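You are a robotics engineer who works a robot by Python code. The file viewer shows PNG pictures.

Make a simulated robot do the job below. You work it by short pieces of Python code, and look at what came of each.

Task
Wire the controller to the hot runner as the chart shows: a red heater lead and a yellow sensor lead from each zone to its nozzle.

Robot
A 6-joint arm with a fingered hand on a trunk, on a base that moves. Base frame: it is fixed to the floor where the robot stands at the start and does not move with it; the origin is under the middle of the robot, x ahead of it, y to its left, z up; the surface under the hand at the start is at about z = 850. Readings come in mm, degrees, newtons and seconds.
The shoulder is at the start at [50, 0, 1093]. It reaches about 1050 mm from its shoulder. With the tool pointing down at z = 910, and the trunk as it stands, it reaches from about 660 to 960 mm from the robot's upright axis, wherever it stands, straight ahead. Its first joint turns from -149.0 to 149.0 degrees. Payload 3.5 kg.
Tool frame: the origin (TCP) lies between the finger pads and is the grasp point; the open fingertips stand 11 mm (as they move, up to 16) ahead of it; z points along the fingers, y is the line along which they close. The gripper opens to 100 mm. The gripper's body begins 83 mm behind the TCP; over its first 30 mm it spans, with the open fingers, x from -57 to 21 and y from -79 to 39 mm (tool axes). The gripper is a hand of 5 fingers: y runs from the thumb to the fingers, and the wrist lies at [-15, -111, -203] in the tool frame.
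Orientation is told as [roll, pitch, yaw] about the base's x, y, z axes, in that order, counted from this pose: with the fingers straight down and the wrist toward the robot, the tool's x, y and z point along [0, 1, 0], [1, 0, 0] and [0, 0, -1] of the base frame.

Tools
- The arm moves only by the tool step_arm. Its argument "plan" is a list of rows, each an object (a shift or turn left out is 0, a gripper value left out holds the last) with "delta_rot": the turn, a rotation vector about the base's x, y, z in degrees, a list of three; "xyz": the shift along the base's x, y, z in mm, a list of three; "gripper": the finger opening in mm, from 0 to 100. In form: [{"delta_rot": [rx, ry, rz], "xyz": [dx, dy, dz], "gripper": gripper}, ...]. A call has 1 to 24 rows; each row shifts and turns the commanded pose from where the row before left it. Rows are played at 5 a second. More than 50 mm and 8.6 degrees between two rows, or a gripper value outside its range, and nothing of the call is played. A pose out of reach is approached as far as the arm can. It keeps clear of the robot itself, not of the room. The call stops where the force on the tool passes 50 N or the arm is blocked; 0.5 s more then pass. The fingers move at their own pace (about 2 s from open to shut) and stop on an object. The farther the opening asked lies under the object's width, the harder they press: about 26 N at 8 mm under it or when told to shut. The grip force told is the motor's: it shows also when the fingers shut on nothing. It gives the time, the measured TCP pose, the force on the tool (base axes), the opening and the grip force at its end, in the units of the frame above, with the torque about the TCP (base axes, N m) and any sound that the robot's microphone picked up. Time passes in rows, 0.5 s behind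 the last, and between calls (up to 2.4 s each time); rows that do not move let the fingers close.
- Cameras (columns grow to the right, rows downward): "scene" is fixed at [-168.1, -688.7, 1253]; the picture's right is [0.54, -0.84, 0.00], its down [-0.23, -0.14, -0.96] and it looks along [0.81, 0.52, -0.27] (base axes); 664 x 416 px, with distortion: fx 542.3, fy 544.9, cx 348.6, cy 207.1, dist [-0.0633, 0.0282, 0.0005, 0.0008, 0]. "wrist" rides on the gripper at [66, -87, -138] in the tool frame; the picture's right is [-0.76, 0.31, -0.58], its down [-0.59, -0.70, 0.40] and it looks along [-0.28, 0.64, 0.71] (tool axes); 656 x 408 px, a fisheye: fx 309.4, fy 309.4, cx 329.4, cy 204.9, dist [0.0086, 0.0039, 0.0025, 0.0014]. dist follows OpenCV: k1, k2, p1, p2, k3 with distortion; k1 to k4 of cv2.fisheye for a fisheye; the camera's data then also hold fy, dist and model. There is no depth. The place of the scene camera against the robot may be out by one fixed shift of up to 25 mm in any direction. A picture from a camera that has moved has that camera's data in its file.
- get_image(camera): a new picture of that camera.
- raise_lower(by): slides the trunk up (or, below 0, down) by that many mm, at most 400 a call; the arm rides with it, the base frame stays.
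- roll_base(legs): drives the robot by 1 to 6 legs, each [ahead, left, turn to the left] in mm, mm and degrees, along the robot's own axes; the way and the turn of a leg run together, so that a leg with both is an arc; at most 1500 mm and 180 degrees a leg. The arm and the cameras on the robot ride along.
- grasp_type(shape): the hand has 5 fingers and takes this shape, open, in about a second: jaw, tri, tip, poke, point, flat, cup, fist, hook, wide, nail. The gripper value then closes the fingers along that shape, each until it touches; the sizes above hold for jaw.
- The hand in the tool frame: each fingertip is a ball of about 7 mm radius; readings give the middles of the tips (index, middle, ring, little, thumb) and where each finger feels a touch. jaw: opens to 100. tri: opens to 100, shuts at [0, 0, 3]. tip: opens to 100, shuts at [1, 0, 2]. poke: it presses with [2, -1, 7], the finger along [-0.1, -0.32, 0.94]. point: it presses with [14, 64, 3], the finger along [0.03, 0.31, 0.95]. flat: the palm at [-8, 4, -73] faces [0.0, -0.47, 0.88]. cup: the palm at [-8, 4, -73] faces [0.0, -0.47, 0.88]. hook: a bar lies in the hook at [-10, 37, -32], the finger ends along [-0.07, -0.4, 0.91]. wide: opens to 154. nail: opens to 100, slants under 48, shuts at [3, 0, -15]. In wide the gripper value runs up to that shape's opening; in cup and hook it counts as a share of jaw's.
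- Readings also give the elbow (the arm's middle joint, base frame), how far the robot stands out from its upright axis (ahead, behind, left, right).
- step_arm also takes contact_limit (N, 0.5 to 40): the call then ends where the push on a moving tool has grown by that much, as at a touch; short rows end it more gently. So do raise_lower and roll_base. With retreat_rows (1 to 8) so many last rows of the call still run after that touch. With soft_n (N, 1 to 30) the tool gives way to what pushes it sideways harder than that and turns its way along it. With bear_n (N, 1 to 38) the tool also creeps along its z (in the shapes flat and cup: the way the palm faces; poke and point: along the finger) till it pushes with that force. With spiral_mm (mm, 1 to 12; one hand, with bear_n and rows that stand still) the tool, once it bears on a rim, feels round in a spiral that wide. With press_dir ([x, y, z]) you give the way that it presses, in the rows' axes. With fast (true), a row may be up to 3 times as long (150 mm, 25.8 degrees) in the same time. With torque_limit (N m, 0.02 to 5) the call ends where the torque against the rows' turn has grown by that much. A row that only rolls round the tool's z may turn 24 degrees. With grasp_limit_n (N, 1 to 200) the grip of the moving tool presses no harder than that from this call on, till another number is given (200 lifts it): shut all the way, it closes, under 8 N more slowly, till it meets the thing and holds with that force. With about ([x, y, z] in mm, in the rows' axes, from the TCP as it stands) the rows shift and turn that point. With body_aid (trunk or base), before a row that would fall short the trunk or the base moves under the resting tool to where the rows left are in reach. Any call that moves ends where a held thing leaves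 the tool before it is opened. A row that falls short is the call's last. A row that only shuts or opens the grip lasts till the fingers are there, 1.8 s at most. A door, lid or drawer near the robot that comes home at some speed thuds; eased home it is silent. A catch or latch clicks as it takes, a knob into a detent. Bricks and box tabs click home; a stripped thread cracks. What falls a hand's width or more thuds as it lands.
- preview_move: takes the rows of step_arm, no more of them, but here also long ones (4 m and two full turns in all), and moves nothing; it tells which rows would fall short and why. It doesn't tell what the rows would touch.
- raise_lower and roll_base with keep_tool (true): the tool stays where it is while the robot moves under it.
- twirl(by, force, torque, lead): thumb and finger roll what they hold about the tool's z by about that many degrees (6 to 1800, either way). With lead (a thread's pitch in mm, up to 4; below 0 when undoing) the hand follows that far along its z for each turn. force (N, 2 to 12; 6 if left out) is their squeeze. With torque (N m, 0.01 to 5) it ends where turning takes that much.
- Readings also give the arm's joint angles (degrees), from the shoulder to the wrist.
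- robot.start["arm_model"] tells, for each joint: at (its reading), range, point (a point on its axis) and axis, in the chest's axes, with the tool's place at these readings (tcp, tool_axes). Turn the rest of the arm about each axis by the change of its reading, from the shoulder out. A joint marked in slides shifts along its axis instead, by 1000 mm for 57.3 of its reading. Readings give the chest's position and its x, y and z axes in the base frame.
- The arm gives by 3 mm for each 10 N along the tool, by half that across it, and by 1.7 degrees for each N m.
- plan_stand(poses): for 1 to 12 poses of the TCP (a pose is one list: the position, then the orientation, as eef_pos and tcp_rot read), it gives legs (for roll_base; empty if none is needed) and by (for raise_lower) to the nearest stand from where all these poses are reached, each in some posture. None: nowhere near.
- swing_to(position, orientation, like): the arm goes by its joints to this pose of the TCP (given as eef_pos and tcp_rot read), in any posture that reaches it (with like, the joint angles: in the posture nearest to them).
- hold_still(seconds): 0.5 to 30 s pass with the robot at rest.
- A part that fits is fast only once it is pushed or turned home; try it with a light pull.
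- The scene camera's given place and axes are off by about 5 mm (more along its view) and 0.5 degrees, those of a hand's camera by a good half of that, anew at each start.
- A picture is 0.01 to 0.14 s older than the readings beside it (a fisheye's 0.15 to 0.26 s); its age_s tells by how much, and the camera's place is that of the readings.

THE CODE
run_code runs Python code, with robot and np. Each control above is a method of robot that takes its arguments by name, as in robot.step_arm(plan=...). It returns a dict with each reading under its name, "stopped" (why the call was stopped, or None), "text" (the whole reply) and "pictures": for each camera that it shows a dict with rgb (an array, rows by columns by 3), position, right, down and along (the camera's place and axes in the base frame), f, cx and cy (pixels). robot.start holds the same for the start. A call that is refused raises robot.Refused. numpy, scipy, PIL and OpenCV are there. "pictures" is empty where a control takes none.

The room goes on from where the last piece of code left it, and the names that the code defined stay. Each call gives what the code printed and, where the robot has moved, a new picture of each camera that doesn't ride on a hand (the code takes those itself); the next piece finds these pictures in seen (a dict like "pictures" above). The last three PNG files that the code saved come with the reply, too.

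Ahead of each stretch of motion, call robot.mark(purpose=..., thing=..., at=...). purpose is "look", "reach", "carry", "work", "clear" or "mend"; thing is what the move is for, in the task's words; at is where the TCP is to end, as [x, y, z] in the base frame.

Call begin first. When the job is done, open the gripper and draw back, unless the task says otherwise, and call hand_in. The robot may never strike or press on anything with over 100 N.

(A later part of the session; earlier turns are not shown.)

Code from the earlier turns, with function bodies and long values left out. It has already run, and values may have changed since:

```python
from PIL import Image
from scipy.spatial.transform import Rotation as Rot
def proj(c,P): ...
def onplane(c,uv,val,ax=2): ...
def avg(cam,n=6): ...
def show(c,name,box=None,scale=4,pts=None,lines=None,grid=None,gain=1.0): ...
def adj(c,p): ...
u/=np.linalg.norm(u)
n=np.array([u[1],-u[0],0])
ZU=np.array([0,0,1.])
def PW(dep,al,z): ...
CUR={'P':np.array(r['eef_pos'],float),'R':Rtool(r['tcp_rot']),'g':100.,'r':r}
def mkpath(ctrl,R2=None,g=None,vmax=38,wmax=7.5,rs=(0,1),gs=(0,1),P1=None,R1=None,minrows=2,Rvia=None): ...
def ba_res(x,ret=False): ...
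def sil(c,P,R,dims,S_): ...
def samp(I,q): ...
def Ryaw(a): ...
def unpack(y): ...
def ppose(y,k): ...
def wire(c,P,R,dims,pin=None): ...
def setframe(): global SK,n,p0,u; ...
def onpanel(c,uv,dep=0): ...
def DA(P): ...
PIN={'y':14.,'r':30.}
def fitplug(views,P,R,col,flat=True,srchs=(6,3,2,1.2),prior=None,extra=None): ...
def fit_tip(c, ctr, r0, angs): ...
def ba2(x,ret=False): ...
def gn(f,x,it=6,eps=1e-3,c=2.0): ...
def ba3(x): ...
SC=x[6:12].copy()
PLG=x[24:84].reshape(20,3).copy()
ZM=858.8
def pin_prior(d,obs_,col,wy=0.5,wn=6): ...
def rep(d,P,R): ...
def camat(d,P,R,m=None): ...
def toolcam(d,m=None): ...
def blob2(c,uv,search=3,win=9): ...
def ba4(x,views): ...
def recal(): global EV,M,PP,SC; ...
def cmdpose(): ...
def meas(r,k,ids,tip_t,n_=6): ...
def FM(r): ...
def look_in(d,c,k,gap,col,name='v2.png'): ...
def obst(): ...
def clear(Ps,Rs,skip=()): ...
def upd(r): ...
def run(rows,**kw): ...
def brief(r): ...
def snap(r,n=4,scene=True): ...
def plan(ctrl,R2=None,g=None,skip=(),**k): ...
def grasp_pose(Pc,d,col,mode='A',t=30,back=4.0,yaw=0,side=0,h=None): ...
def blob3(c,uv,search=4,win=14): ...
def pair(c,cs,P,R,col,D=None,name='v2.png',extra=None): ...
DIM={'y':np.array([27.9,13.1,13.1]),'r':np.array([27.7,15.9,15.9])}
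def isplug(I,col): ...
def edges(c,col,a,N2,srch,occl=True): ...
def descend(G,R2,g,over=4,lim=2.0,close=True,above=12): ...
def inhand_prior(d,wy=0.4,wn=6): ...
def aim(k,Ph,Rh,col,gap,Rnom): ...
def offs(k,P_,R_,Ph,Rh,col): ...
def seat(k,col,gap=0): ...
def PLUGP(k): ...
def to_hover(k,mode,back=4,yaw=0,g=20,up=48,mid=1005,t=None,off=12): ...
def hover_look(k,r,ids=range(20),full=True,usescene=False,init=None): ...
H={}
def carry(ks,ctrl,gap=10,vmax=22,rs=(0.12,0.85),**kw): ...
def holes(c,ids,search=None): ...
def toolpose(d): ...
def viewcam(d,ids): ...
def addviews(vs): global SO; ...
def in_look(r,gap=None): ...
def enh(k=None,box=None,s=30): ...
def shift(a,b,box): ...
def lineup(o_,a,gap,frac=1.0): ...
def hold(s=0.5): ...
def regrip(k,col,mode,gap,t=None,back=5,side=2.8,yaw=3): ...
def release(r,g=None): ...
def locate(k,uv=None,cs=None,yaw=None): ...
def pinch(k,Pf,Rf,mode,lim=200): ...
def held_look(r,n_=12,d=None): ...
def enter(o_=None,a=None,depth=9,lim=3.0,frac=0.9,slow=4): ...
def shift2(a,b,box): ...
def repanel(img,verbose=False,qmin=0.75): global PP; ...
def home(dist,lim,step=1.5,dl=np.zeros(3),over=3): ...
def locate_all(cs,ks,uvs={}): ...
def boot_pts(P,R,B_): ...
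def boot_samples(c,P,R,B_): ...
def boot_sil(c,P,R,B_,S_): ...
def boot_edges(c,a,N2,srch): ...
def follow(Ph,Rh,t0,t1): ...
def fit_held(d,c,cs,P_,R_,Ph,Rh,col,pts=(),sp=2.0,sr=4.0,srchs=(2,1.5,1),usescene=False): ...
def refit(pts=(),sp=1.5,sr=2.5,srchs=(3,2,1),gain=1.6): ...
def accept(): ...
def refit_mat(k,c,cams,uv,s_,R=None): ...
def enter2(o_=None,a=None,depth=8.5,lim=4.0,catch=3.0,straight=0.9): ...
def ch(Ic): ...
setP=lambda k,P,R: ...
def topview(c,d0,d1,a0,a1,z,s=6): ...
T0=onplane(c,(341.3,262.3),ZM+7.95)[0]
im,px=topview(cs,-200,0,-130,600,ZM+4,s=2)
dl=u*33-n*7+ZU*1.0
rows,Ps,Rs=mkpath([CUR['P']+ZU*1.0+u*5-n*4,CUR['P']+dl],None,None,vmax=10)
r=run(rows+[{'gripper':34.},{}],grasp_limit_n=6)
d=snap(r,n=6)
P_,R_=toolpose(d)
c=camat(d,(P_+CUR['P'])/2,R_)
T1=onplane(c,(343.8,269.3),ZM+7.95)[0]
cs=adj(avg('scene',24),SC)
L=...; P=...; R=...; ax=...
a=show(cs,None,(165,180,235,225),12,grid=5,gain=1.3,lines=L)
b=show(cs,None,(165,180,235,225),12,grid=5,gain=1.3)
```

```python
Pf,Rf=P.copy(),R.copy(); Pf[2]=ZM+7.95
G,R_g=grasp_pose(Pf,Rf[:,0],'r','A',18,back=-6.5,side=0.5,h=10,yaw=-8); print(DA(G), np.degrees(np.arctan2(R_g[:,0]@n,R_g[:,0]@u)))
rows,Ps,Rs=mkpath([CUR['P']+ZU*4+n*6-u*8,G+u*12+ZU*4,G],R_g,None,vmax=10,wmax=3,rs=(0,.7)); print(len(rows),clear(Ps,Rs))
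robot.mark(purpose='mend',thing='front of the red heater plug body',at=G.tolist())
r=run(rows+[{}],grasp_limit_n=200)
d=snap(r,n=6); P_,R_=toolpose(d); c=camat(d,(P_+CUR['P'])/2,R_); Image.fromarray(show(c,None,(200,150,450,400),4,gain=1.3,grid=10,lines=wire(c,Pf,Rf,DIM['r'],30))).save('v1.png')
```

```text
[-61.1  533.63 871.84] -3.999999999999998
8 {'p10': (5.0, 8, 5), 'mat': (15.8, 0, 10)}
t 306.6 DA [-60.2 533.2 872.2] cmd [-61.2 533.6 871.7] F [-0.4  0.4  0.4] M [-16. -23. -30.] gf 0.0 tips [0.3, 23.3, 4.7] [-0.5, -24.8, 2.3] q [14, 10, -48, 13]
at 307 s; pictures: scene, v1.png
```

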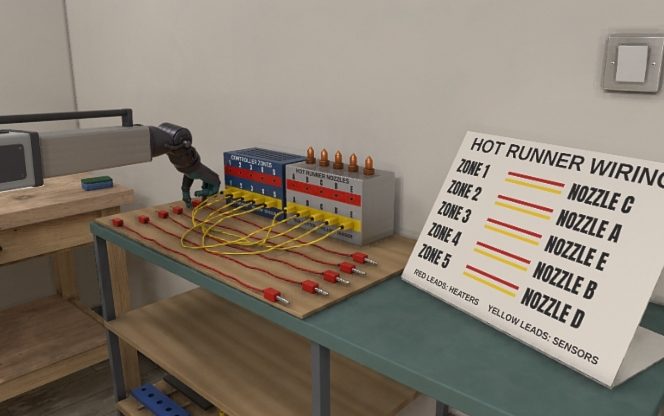

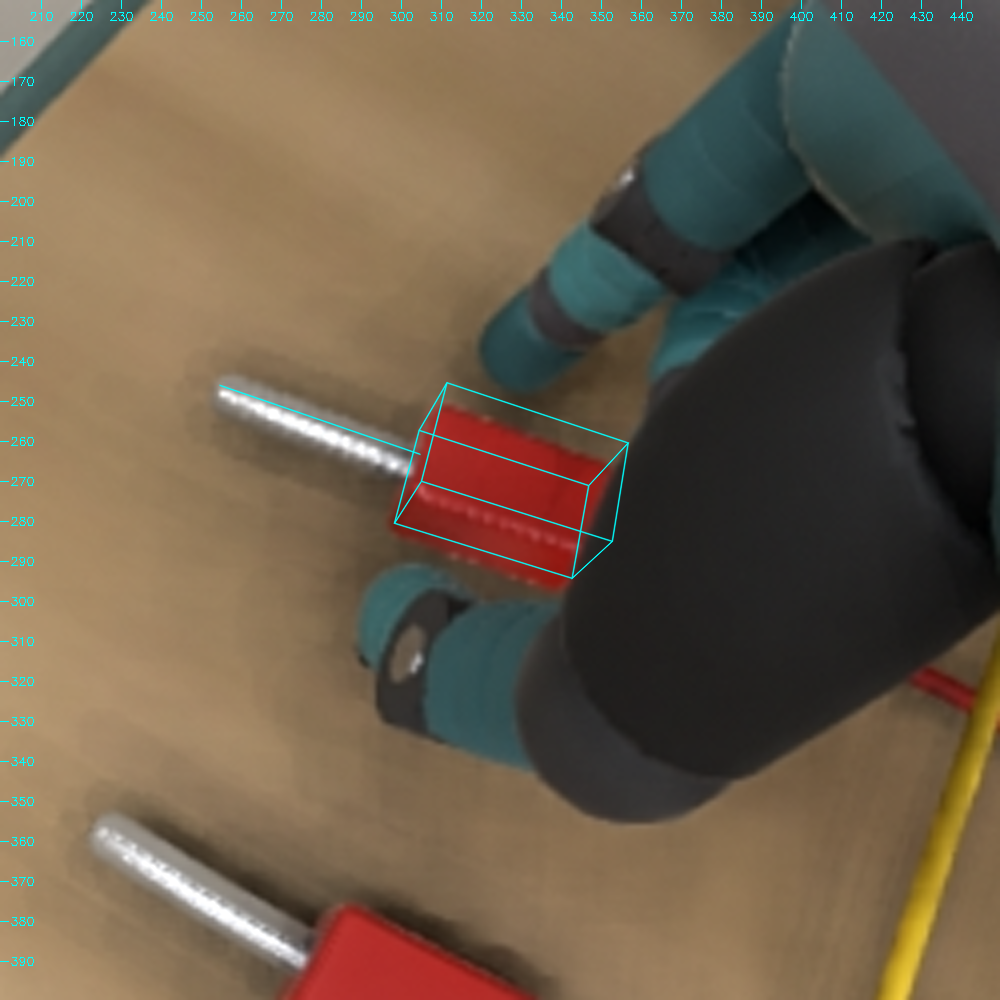

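```python
r=run([{'gripper':0},{}],grasp_limit_n=200)
if r['grasp_force']>6:
    dl=u*31-n*9+ZU*0.3
    rows,Ps,Rs=mkpath([CUR['P']+ZU*2+u*8-n*4,CUR['P']+dl],None,None,vmax=10)
    r=run(rows+[{}]); r=run([{'gripper':27.},{}])
    Pn=Pf+dl*np.array([1,1,0]); ax=CUR['R'][:,0]*np.array([1,1,0]); ax/=np.linalg.norm(ax)
    d,c,cs,Pf,Rf=hover_look(8,r,init=(Pn,np.stack([ax,np.cross(ZU,ax),ZU],1)))
```

```text
t 308.7 DA [-60.2 533.3 872.2] cmd [-60.7 533.9 871.7] F [ 0.1 -0.  -0.1] M [-41.   3. -20.] gf 25.5 tips [2.0, 12.4, 2.8] [-0.8, -12.5, 2.4] q [14, 10, -48, 13]
  >> touch: [[0.0, 9.1, 2.9], -, -, -, [-0.5, -7.0, 2.1]]
t 310.3 DA [-69.8 562.8 872.1] cmd [-69.9 564.8 871.9] F [-0.2 -0.3  0.9] M [ 3. 41.  0.] gf 26.0 tips [0.9, 12.2, 3.2] [0.3, -11.5, 1.6] q [14, 8, -48, 16]
  >> touch: [[0.5, 7.8, 2.6], -, -, -, [0.8, -8.1, 2.5]]
t 312.0 DA [-69.7 562.5 872.2] cmd [-69.9 564.3 871.9] F [-0.2  0.1  0.5] M [ 26.  25. -20.] gf 0.0 tips [-0.3, 20.1, 4.1] [0.7, -22.2, 2.9] q [14, 8, -48, 16]
plug [-68.84 559.34 866.75] moved [-0.5   0.14  4.55] cost 22.0 50
at 312 s; pictures: scene, v1.png
```

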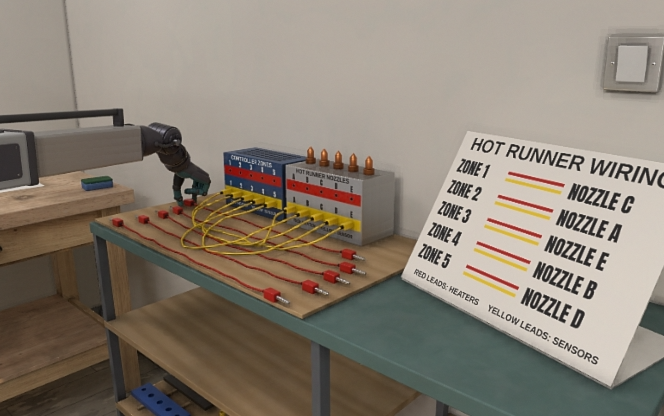

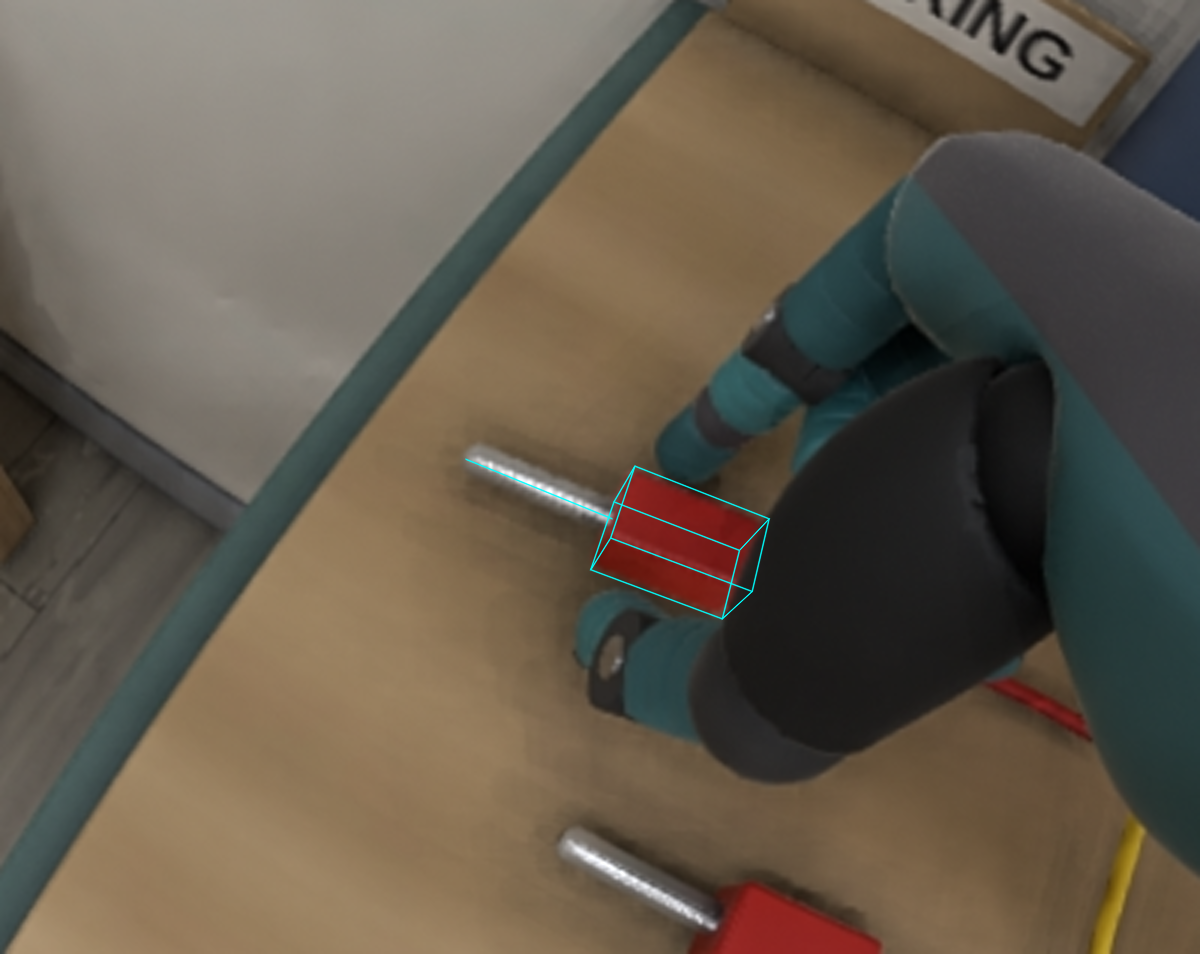

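```python
G,R_g=grasp_pose(Pf,Rf[:,0],'r','A',30,back=4,side=0.3,h=9.6); print(DA(G)-DA(CUR['P']))
rows,Ps,Rs=mkpath([CUR['P']+ZU*1.5,G+ZU*1.5,G],R_g,None,vmax=6,wmax=4); print(len(rows),clear(Ps,Rs))
robot.mark(purpose='reach',thing='body of the red heater plug',at=G.tolist())
r=run(rows); d=pinch(8,Pf,Rf,'A')
ct=toolcam(d); im=show(ct,None,(210,200,410,350),5,lines=wire(ct,H['Ph'],H['Rh'],DIM['r'],30),gain=1.3,grid=10); Image.fromarray(im).save('v1.png')
rows,tgt=carry(0,[PW(-110,545,950),PW(-125,475,962)],gap=7,rs=(0.1,0.9))
```

```text
[  1.57 -10.54  -0.76]
5 {'p10': (3.0, 5, 9), 'mat': (14.4, 5, 10)}
t 313.4 DA [-69.2 553.1 871.2] cmd [-68.9 554.1 871.2] F [-1.   0.7  1.1] M [ -2.  10. -20.] gf 0.1 tips [-0.3, 20.1, 4.1] [1.3, -21.7, 2.8] q [14, 29, -48, 2]
  >> touch: [-, -, -, -, [-3.7, -23.5, 12.7]]
t 314.9 DA [-69.2 553.3 871. ] cmd [-68.6 553.8 871.2] F [-0.5 -0.   1.2] M [41. -3. 20.] gf 11.5 tips [1.4, 14.1, 3.3] [0.9, -11.1, 2.4] q [14, 29, -48, 2]
  >> touch: [[0.5, 10.2, 2.9], -, -, -, [1.3, -5.9, 1.9]]
plug in tool [3.49 1.16 6.22] pitch up 30.2 yaw vs n 9.5 roll 1.4
  cost 3.9 edges 38 0 ptres [] step [ 0.6 -0.6 -0.5  1.4 -0.2  0.6]
17 rows; every row is in reach {'p10': (3.1, 0, 9), 'mat': (14.4, 0, 10)}
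at 315 s; pictures: scene, v1.png
```

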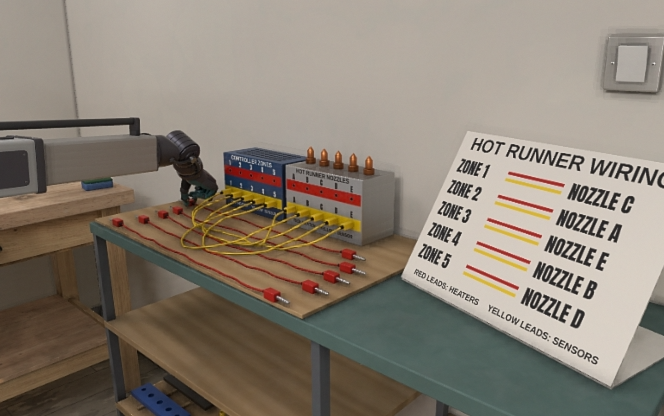

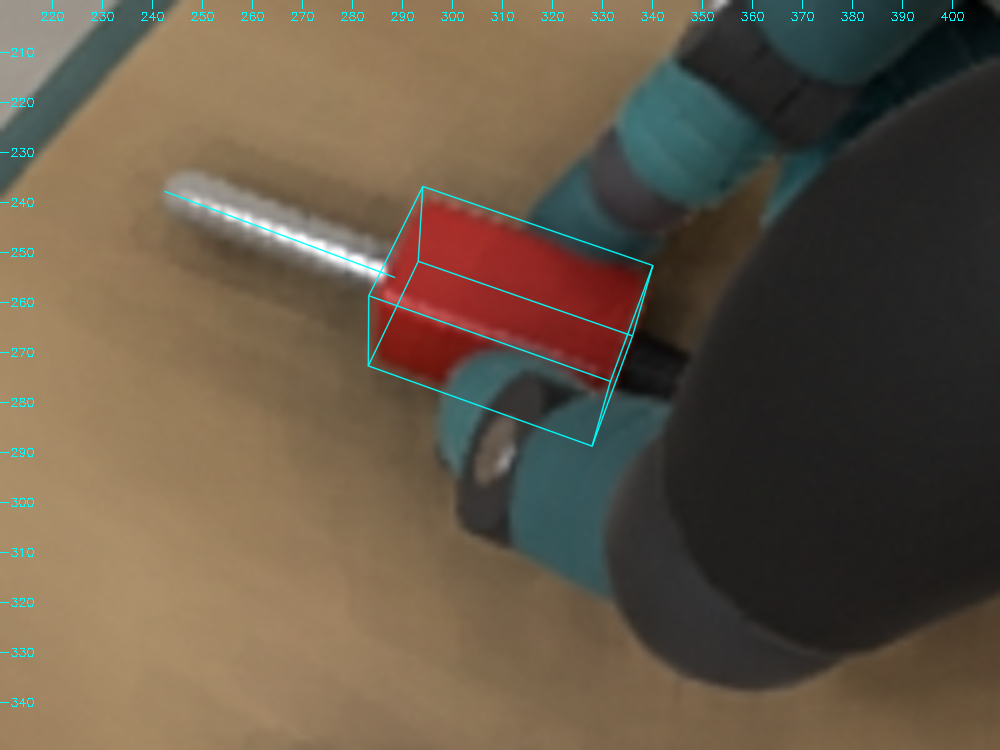

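```python
def tipcheck(rows):
    P=CUR['P'].copy();R=CUR['R'].copy(); o=[]
    for row in rows:
        P=P+row.get('xyz',[0,0,0]); R=Rot.from_rotvec(np.radians(row.get('delta_rot',[0,0,0]))).as_matrix()@R
        o.append(DA(P+R@(H['Ph']+H['Rh'][:,0]*(DIM[H['col']][0]/2+PIN[H['col']]))))
    return np.array(o).round(0)
tc=tipcheck(rows); print(tc[::2].tolist(),tc[:,0].max())
robot.mark(purpose='carry',thing='red heater plug to zone 1',at=tgt.tolist())
r=run(rows+[{}]); held_look(r,20); refit()
```

```text
[[-76.0, 603.0, 877.0], [-72.0, 601.0, 902.0], [-69.0, 591.0, 919.0], [-68.0, 574.0, 933.0], [-65.0, 550.0, 944.0], [-60.0, 522.0, 953.0], [-49.0, 492.0, 959.0], [-31.0, 467.0, 961.0], [-7.0, 460.0, 959.0]] -7.0
t 318.9 DA [-57.3 461.  963.4] cmd [-57.4 461.3 962.2] F [-0.2  1.2  0.1] M [ 21.  -6. -10.] gf 12.4 tips [1.4, 14.1, 3.3] [1.3, -12.2, 1.8] q [16, -46, -85, 125]
  >> touch: [[0.9, 9.5, 3.4], -, -, -, [1.0, -6.0, 2.6]]
holes [(0, [-0.2, 0.1]), (1, [-0.1, 0.1]), (2, [0.1, -0.1])] true-cmd [-0.91 -2.18  0.49]
plug in tool [3.79 1.32 6.32] pitch up 1.1 yaw vs n -0.4 roll -2.5
  cost 6.3 edges 40 0 ptres [] step [ 0.2 -0.7 -0.3  0.8 -1.3 -0.5]
tip-hole [-8.01 -2.    1.34] axis yaw/pitch [-0.4   1.13]
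  scene tip [227.12 170.03] wrist tip [242.37 235.94]
at 319 s; pictures: scene, v2.png
```

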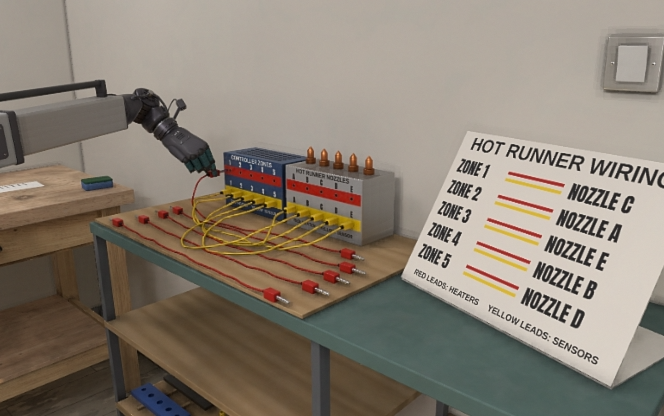

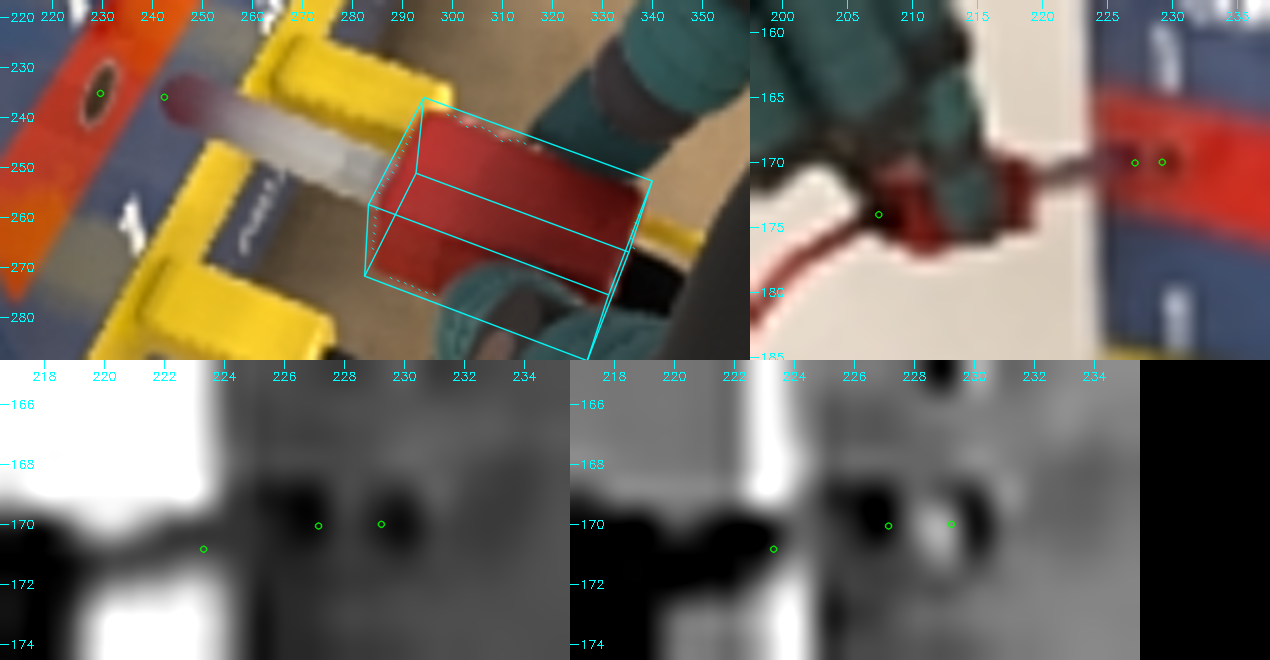

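```python
cs=H['cs']
a=show(cs,None,(215,158,365,205),9,grid=10,gain=1.3,pts=proj(cs,SK[:10])); Image.fromarray(a).save('v1.png')
```

```text
at 319 s; pictures: v1.png
```

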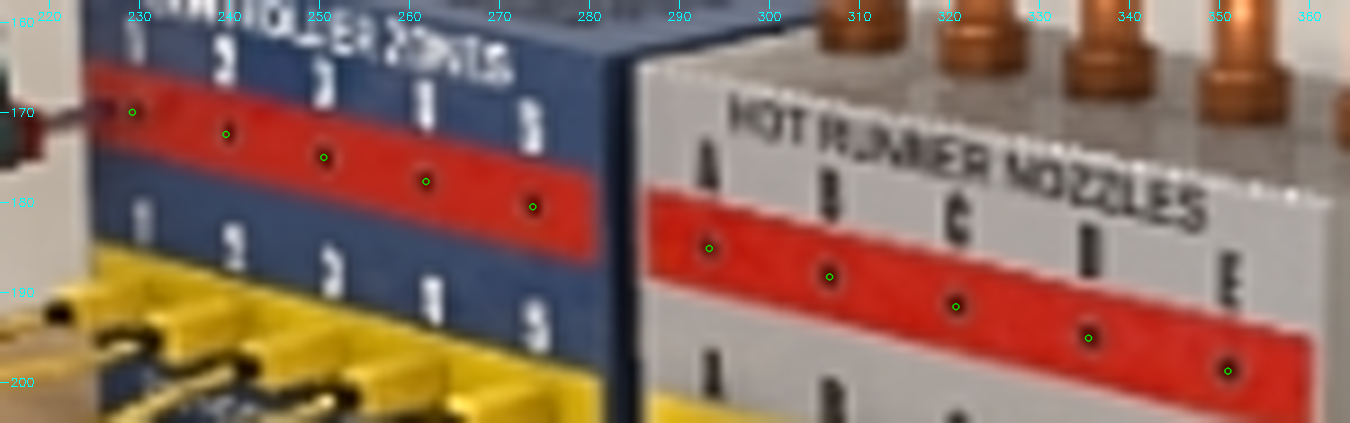

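```python
refit([('s','tip',(227.2,169.7),.3),('w','tip',(242.0,235.6),.5)])
o=H['o'].copy(); r=enter2(o,depth=24); r=hold(); in_look(r)
```

```text
plug in tool [3.84 1.26 6.25] pitch up 1.8 yaw vs n -0.2 roll -2.3
  cost 6.7 edges 40 0 ptres [[-0.1, 0.1], [0.1, 0.0]] step [ 0.2 -0.7 -0.2  0.5 -1.9 -0.3]
tip-hole [-8.01 -1.78  1.97] axis yaw/pitch [-0.2   1.84]
  scene tip [227.05 169.79] wrist tip [242.1  235.63]
t 322.2 DA [-39.  463.2 962.2] cmd [-37.2 462.6 961.2] F [-1.1 -0.7  0.4] M [ -1. -51. -10.] gf 21.0 tips [1.6, 12.6, 2.7] [0.9, -11.2, 1.4] q [17, -46, -84, 125]
  >> touch: [[1.5, 9.1, 3.5], -, -, -, [0.8, -7.4, 2.6]]
  >> stopped in row 13: the force on the tool changed by as much as was asked; the commanded pose now lies on the r
t 322.7 DA [-39.  463.2 962.1] cmd [-37.1 462.5 961.3] F [-0.9 -0.9  0.2] M [-15. -33. -40.] gf 11.7 tips [1.3, 14.0, 3.1] [1.2, -11.8, 1.3] q [17, -46, -84, 125]
  >> touch: [[0.8, 9.9, 3.0], -, -, -, [1.4, -7.1, 1.3]]
holes 2 gap by hand 17.4 body off axis [ 1.11 -0.08]
at 323 s; pictures: scene, v2.png
```

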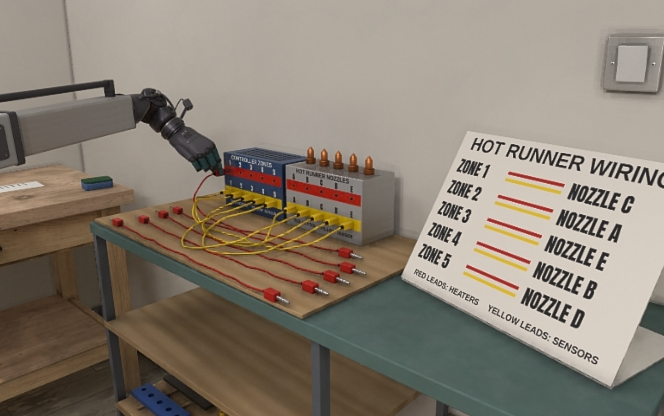

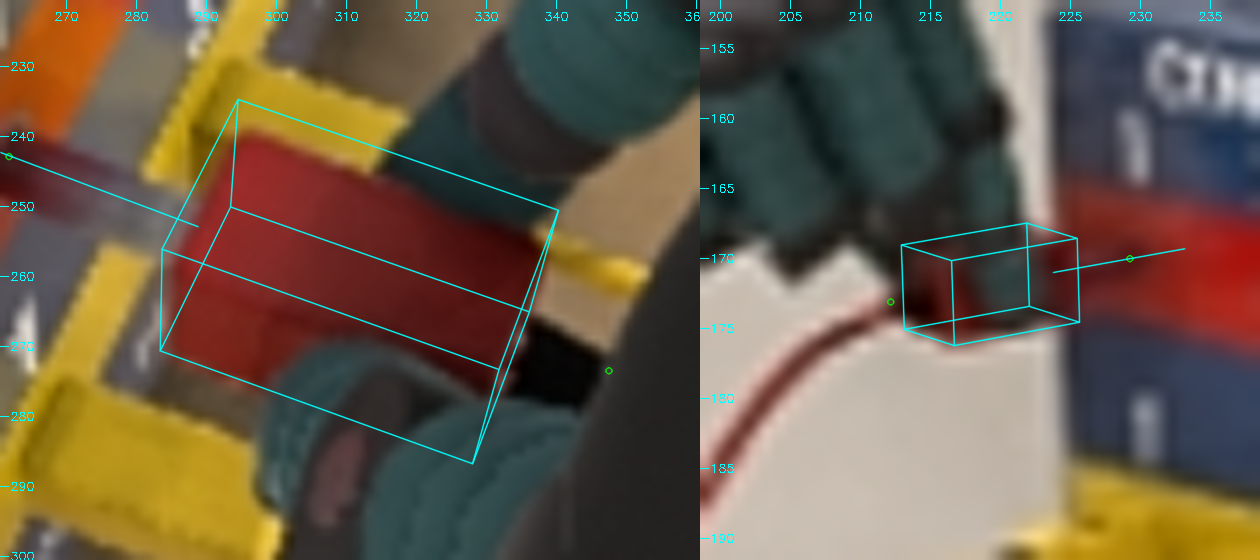

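```python
r=home(25,20,step=1.8,dl=u*1.5-ZU*0.3,over=6)
snp='snap' in r['text']; print(snp)
r=hold(); in_look(r)
```

```text
t 325.7 DA [-16.6 464.3 963.6] cmd [-12.  463.8 961.6] F [-14.9  -4.5  -0.6] M [ -41.    3. -170.] gf 25.6 tips [1.3, 14.0, 3.1] [0.0, -9.7, 2.2] q [18, -46, -84, 125]
  >> touch: [[0.8, 10.9, 3.0], -, -, -, [-0.3, -5.2, 2.5]]
  >> heard: snap
True
t 326.2 DA [-16.3 464.3 963.6] cmd [-12.  463.8 961.6] F [-14.   -3.8  -0.2] M [ -59.   51. -150.] gf 25.8 tips [1.3, 14.0, 3.1] [0.0, -9.7, 2.2] q [18, -46, -84, 125]
  >> touch: [[1.7, 9.8, 3.2], -, -, -, [0.3, -6.7, 1.1]]
holes 0 gap by hand -4.7 body off axis [2.69 1.08]
at 326 s; pictures: scene, v2.png
```

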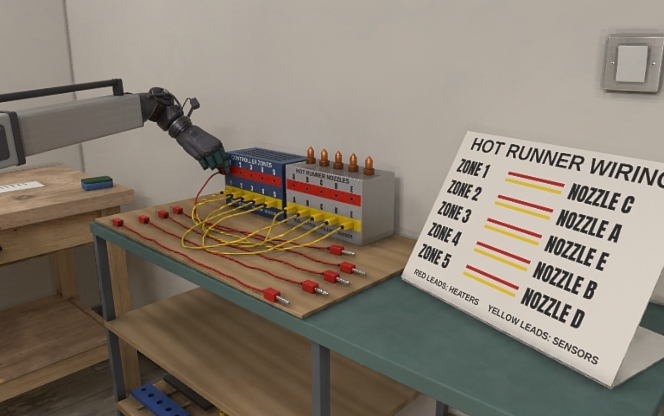

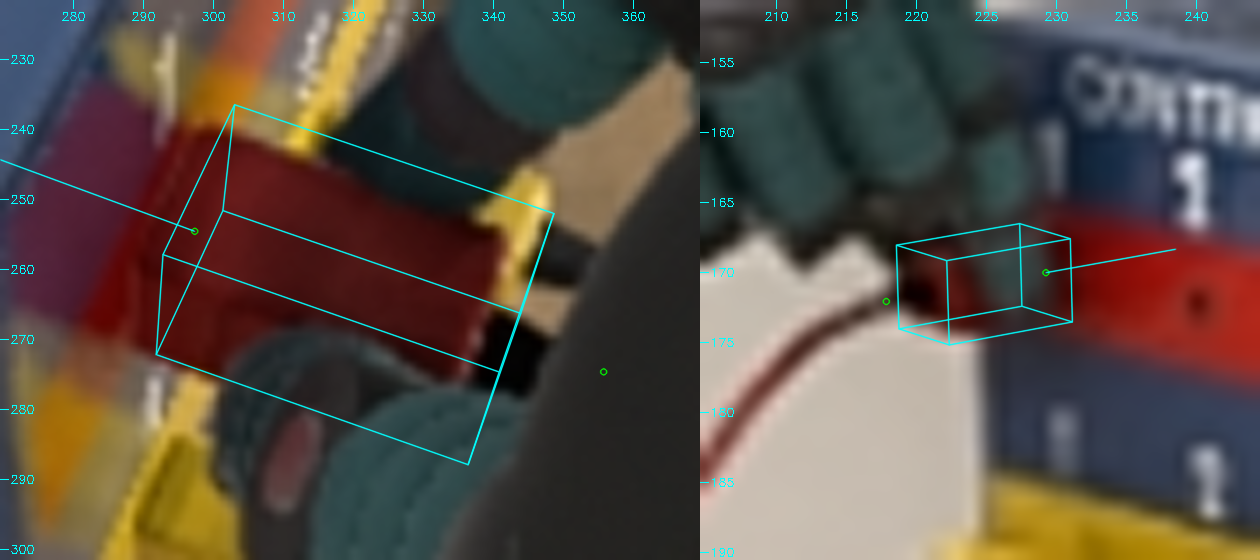

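```python
r=release(r); in_look(r,0)
cs=adj(avg('scene',24),SC); locate(18,(336.7,250.2),cs)
for k in (16,14,12,10): locate(k,None,cs)
L=[]
for k in (18,16): L+=wire(cs,*PLUGP(k),DIM['r'],30)
a=show(cs,None,(170,160,390,290),6,grid=10,gain=1.25,lines=L); Image.fromarray(a).save('v1.png')
```

```text
t 328.3 DA [-21.  461.2 962.6] cmd [-20.  461.9 961.7] F [ 0.8 -0.1  0.3] M [-12.   8.  10.] gf 0.1 tips [-0.7, 19.7, 3.7] [-0.5, -22.2, 2.8] q [18, -46, -84, 125]
holes 1 gap by hand 1.2 body off axis [0.59 0.22]
18 [-64.65  11.35 866.75] yaw -91.2 24 5.8
16 [-121.06  -69.7   866.75] yaw -97.5 22 2.2
14 [-171.94  -76.74  866.75] yaw -100.9 24 3.9
12 [-228.47  -80.94  866.75] yaw -100.4 24 2.3
10 [-294.63  -57.37  866.75] yaw -101.3 24 4.6
at 328 s; pictures: scene, v2.png, v1.png
```

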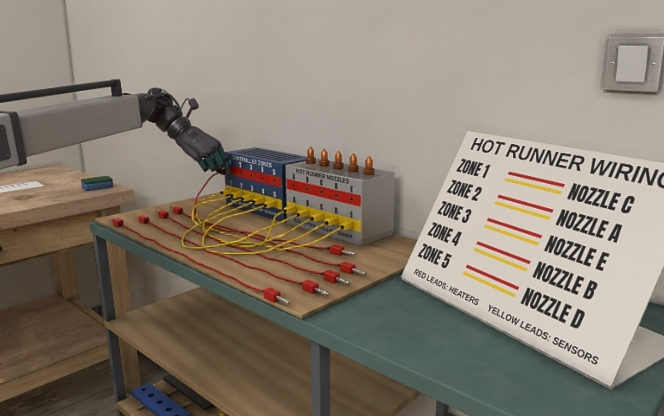

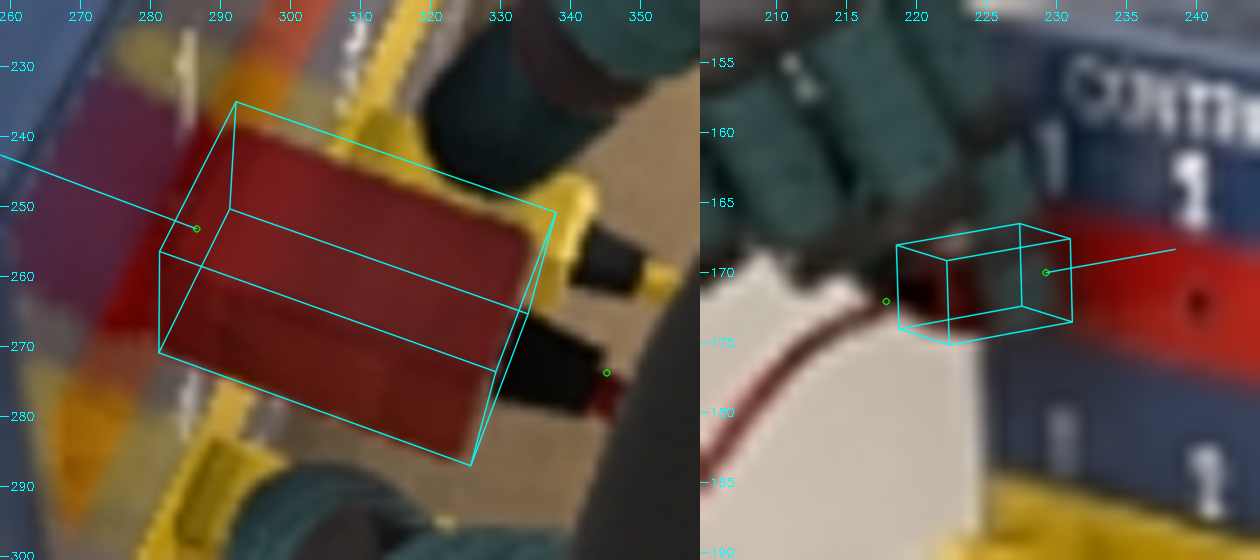

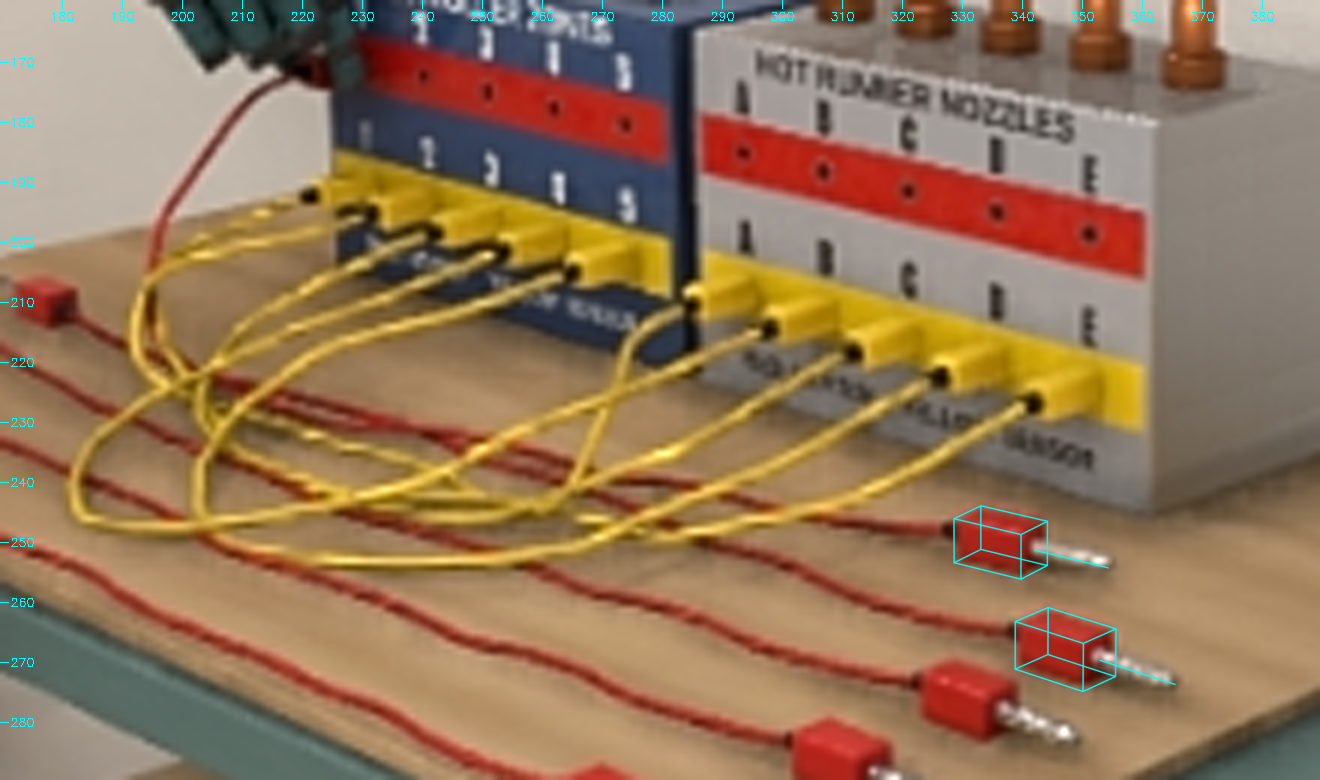

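```python
T1=onplane(cs,(355.0,253.3),ZM+7.95)[0]; P,R=PLUGP(18); ax=T1-P; print(DA(T1),np.linalg.norm(ax),np.degrees(np.arctan2(ax[1],ax[0])))
PLG[18,2]=-88
Pf,Rf=PLUGP(18)
G,R_g=grasp_pose(Pf,Rf[:,0],'r','B',8,back=-6.5,side=0.8,h=10,yaw=-8); print(DA(G))
P1=CUR['P']; w1=P1-CUR['R'][:,2]*85; hov=G+ZU*55-n*8-u*8
ctrl=[w1,PW(-130,330,1040),PW(-130,60,1020),hov+ZU*50,hov]
rows,Ps,Rs=mkpath(ctrl,R_g,None,rs=(0.1,0.9),vmax=45,wmax=8)
for row in rows[len(rows)//3:]: row['gripper']=24.
rows2,Ps2,Rs2=mkpath([G+ZU*25-u*3,G+ZU*10],R_g,None,vmax=9,P1=hov,R1=R_g); rows2+=[{'xyz':[0,0,-4]}]*2+[{'xyz':[0,0,-1]}]*2
print(len(rows),robot.preview_move(plan=rows)['text'][:200],clear(Ps[1:],Rs[1:]),clear(Ps2+[G],Rs2+[R_g]))
```

```text
[-53.54 -29.96 866.75] 42.776633759065206 -84.69447318339054
[-64.16   5.38 871.97]
17 every row is in reach
fingertips at the last pose, as now bent (base frame): [[701.0, -132.0, 923.0], [668.0, -132.0, 964.0], [662.0, -145.0, 973.0], [663.0, -154.0, 981.0], [659.0, -128.0, 924.0]] {'box': (18.7, 0, 1), 'p0': (1.8, 0, 1)} {'p19': (0.4, 8, 2), 'mat': (17.0, 8, 10)}
at 328 s; pictures: scene
```

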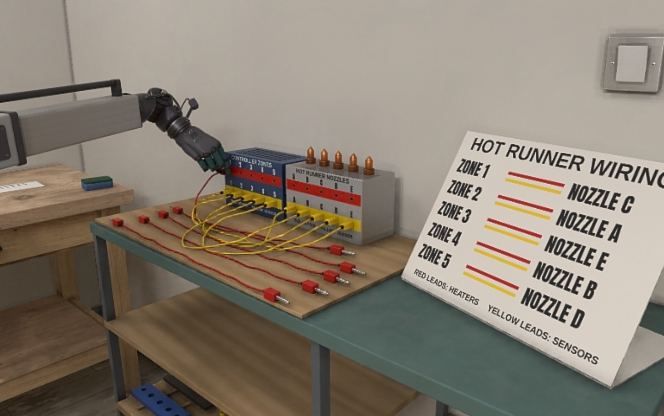

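```python
G,R_g=grasp_pose(Pf,Rf[:,0],'r','B',3,back=-7.5,side=1.2,h=10,yaw=-8); print(DA(G))
hov=G+ZU*55-n*8-u*8
ctrl=[w1,PW(-130,330,1040),PW(-130,60,1020),hov+ZU*50,hov]
rows,Ps,Rs=mkpath(ctrl,R_g,None,rs=(0.1,0.9),vmax=45,wmax=8)
for row in rows[len(rows)//3:]: row['gripper']=24.
robot.mark(purpose='reach',thing='right plug of the first red heater lead',at=G.tolist())
r=run(rows)
rows2,Ps2,Rs2=mkpath([G+ZU*25-u*3,G+ZU*10],R_g,None,vmax=9); rows2+=[{'xyz':[0,0,-4]}]*2+[{'xyz':[0,0,-1]}]*2
print(clear(Ps2+[G],Rs2+[R_g]))
r=run(rows2,contact_limit=2.5); r=hold()
d=snap(r,n=6); P_,R_=toolpose(d); c=camat(d,(P_+CUR['P'])/2,R_); cs=adj(d['s'],SC)
a=show(c,None,(240,170,420,330),4,lines=wire(c,Pf,Rf,DIM['r'],30),gain=1.4); b=show(cs,None,(300,200,380,280),8,lines=wire(cs,Pf,Rf,DIM['r'],30),gain=1.3)
Image.fromarray(np.hstack([a,b])).save('v1.png')
```

```text
[-64.33   4.1  872.  ]
t 332.6 DA [-74.3  -3.4 926.1] cmd [-72.4  -4.1 927.2] F [ 0.   0.3 -0.2] M [  3. -20. -10.] gf 0.0 tips [0.2, 18.2, 3.7] [0.3, -20.3, 2.9] q [15, 15, -59, -31]
{'p19': (4.5, 8, 2), 'mat': (17.2, 8, 10)}
t 335.7 DA [-64.9   4.8 872.7] cmd [-64.5   4.2 872.2] F [-0.6  0.8 -0.5] M [ -3.  20. -30.] gf 0.0 tips [0.2, 18.2, 3.7] [0.3, -20.3, 2.9] q [15, 15, -55, -31]
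t 336.2 DA [-64.9   4.7 872.7] cmd [-64.5   4.2 872.2] F [-0.1 -0.1 -0.3] M [ -3.  20. -20.] gf 0.1 tips [0.2, 18.2, 3.7] [0.3, -20.3, 2.9] q [15, 15, -55, -31]
at 336 s; pictures: scene, v1.png
```

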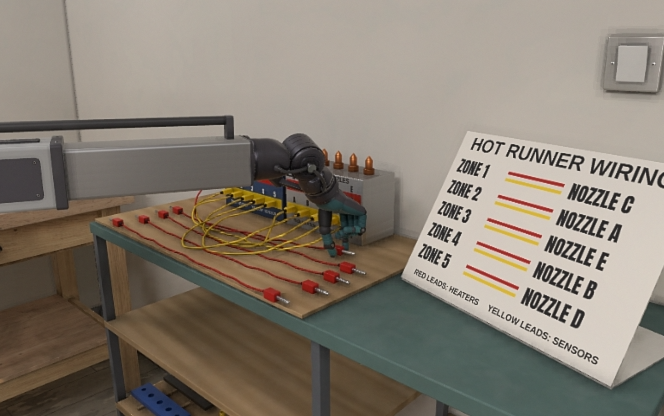

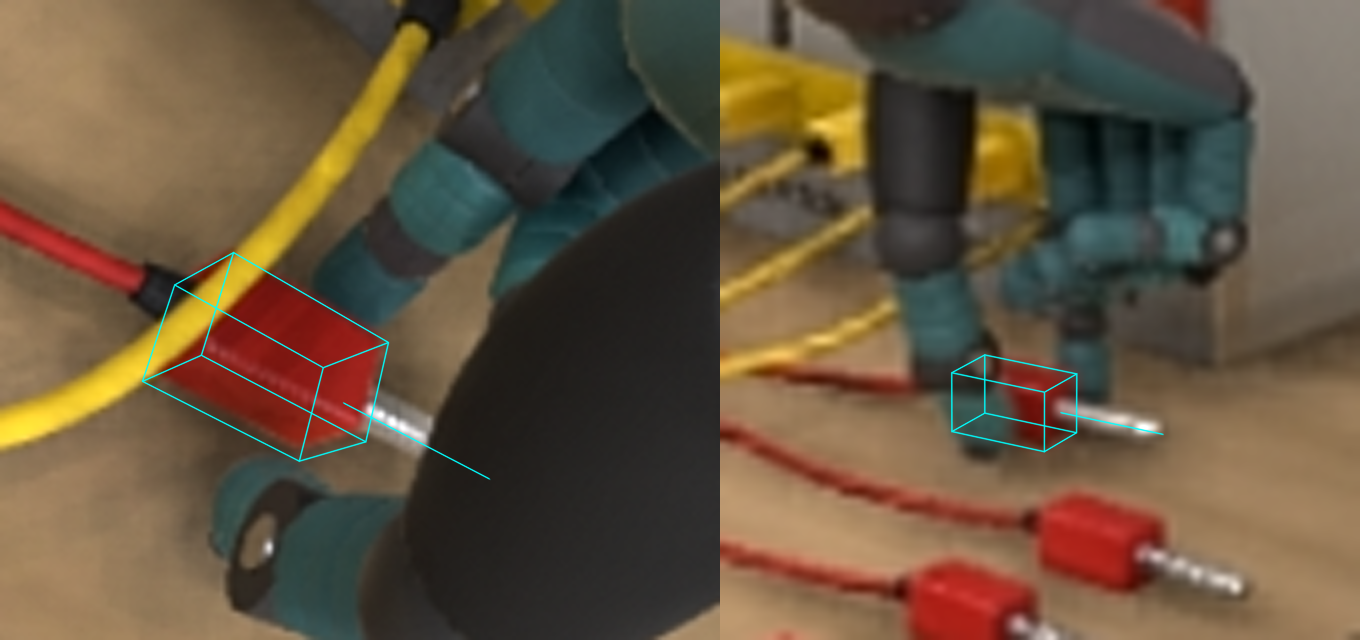

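```python
r=run([{'gripper':0},{}],grasp_limit_n=200)
if r['grasp_force']>6:
    dl=-n*28-u*12
    robot.mark(purpose='carry',thing='red heater plug out from under the yellow cable',at=(CUR['P']+dl).tolist())
    rows,Ps,Rs=mkpath([CUR['P']+ZU*2+dl*.4,CUR['P']+dl],None,None,vmax=10)
    r=run(rows+[{}]); r=run([{'gripper':25.},{}])
    ax=-CUR['R'][:,0]*np.array([1,1,0]); ax/=np.linalg.norm(ax)
    d,c,cs,Pf,Rf=hover_look(18,r,usescene=True,init=(Pf+dl,np.stack([ax,np.cross(ZU,ax),ZU],1)))
```

```text
t 338.7 DA [-64.9   4.8 872.7] cmd [-64.8   3.9 871.8] F [-0.2 -0.1  0.2] M [ 31.  -5. -30.] gf 25.9 tips [2.1, 18.4, 4.3] [2.3, -6.0, 2.4] q [15, 15, -55, -31]
  >> touch: [[0.2, 14.0, 3.9], -, -, -, [2.2, -2.7, 3.0]]
t 340.3 DA [-91.7  -8.4 872.9] cmd [-92.5  -8.  871.7] F [-0.4 -1.  -0.3] M [31. -5. 20.] gf 26.1 tips [2.1, 18.4, 4.3] [1.0, -5.8, 1.7] q [14, 16, -55, -33]
  >> touch: [[0.5, 15.1, 3.5], -, -, -, [1.9, -1.5, 3.0]]
t 342.2 DA [-91.6  -8.4 872.9] cmd [-92.8  -7.6 871.8] F [-0.1 -0.1  0. ] M [-24. -35.   0.] gf 0.1 tips [-0.5, 20.4, 4.3] [0.2, -21.1, 2.3] q [14, 16, -55, -33]
plug [-88.14   2.41 866.75] moved [4.97 2.25 2.51] cost 19.9 74
at 342 s; pictures: scene, v1.png
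```

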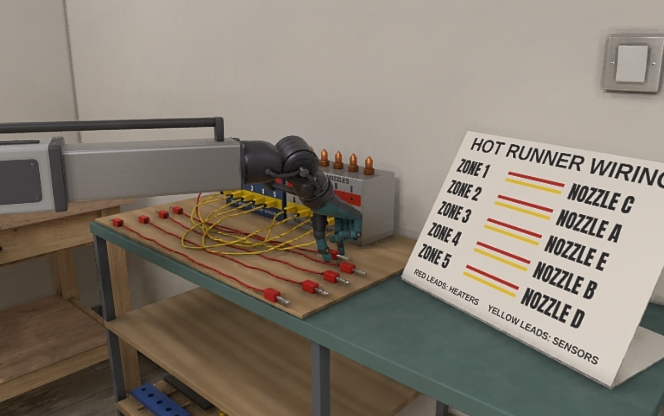

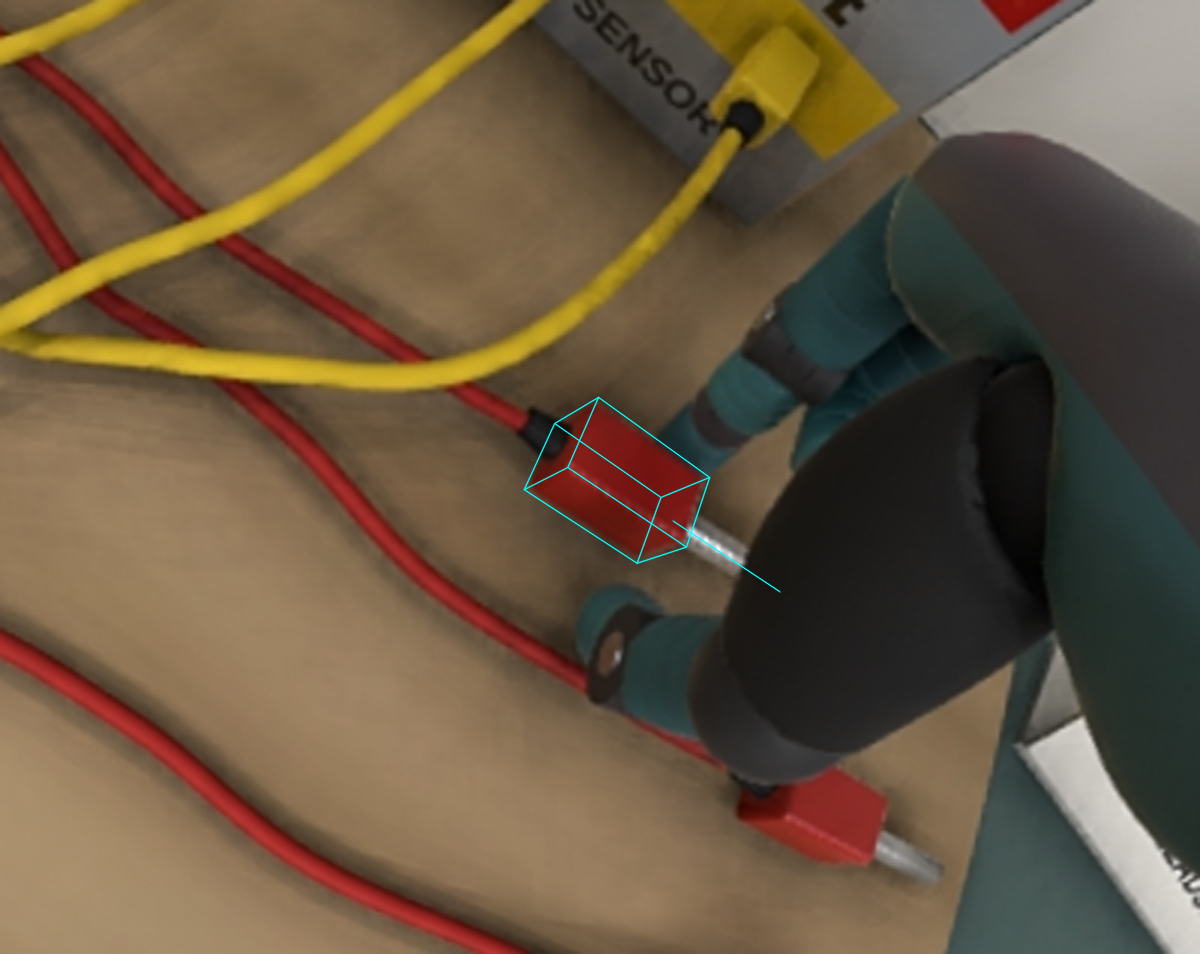

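```python
G,R_g=grasp_pose(Pf,Rf[:,0],'r','B',37,back=3.5,side=1.5,h=9.6,yaw=0); print(DA(G),DA(G)-DA(CUR['P']))
rows,Ps,Rs=mkpath([CUR['P']+ZU*2+n*3,G+ZU*2,G],R_g,None,vmax=6,wmax=6); print(len(rows),clear(Ps,Rs))
robot.mark(purpose='reach',thing='body of the red heater plug',at=G.tolist())
r=run(rows+[{}])
d=snap(r,n=6); P_,R_=toolpose(d); c=camat(d,(P_+CUR['P'])/2,R_); cs=adj(d['s'],SC)
P1,R1,D,s=fitplug([c,cs],Pf,Rf,'r',srchs=(3,2,1.2)); print(DA(P1),s.x,s.cost,len(s.fun),'in tool',R_.T@(P1-CUR['P']))
a=show(c,None,(240,170,420,330),4,lines=wire(c,P1,R1,DIM['r'],30),gain=1.4); b=show(cs,None,(295,205,375,285),8,lines=wire(cs,P1,R1,DIM['r'],30),gain=1.3)
Image.fromarray(np.hstack([a,b])).save('v1.png')
```

```text
[-90.22   7.64 870.96] [ 2.57 15.28 -0.84]
7 {'mat': (13.1, 7, 10)}
t 344.1 DA [-89.3   8.2 872.3] cmd [-90.1   7.7 871.2] F [-0.  -0.4  0.3] M [ 59.  10. -20.] gf 0.1 tips [-0.5, 20.4, 4.3] [0.2, -21.1, 2.3] q [11, -23, -40, -21]
[-88.9    1.84 866.75] [-0.85 -0.43  0.16] 27.48605693776994 61 in tool [-2.08  0.57  7.1 ]
at 344 s; pictures: scene, v1.png
```

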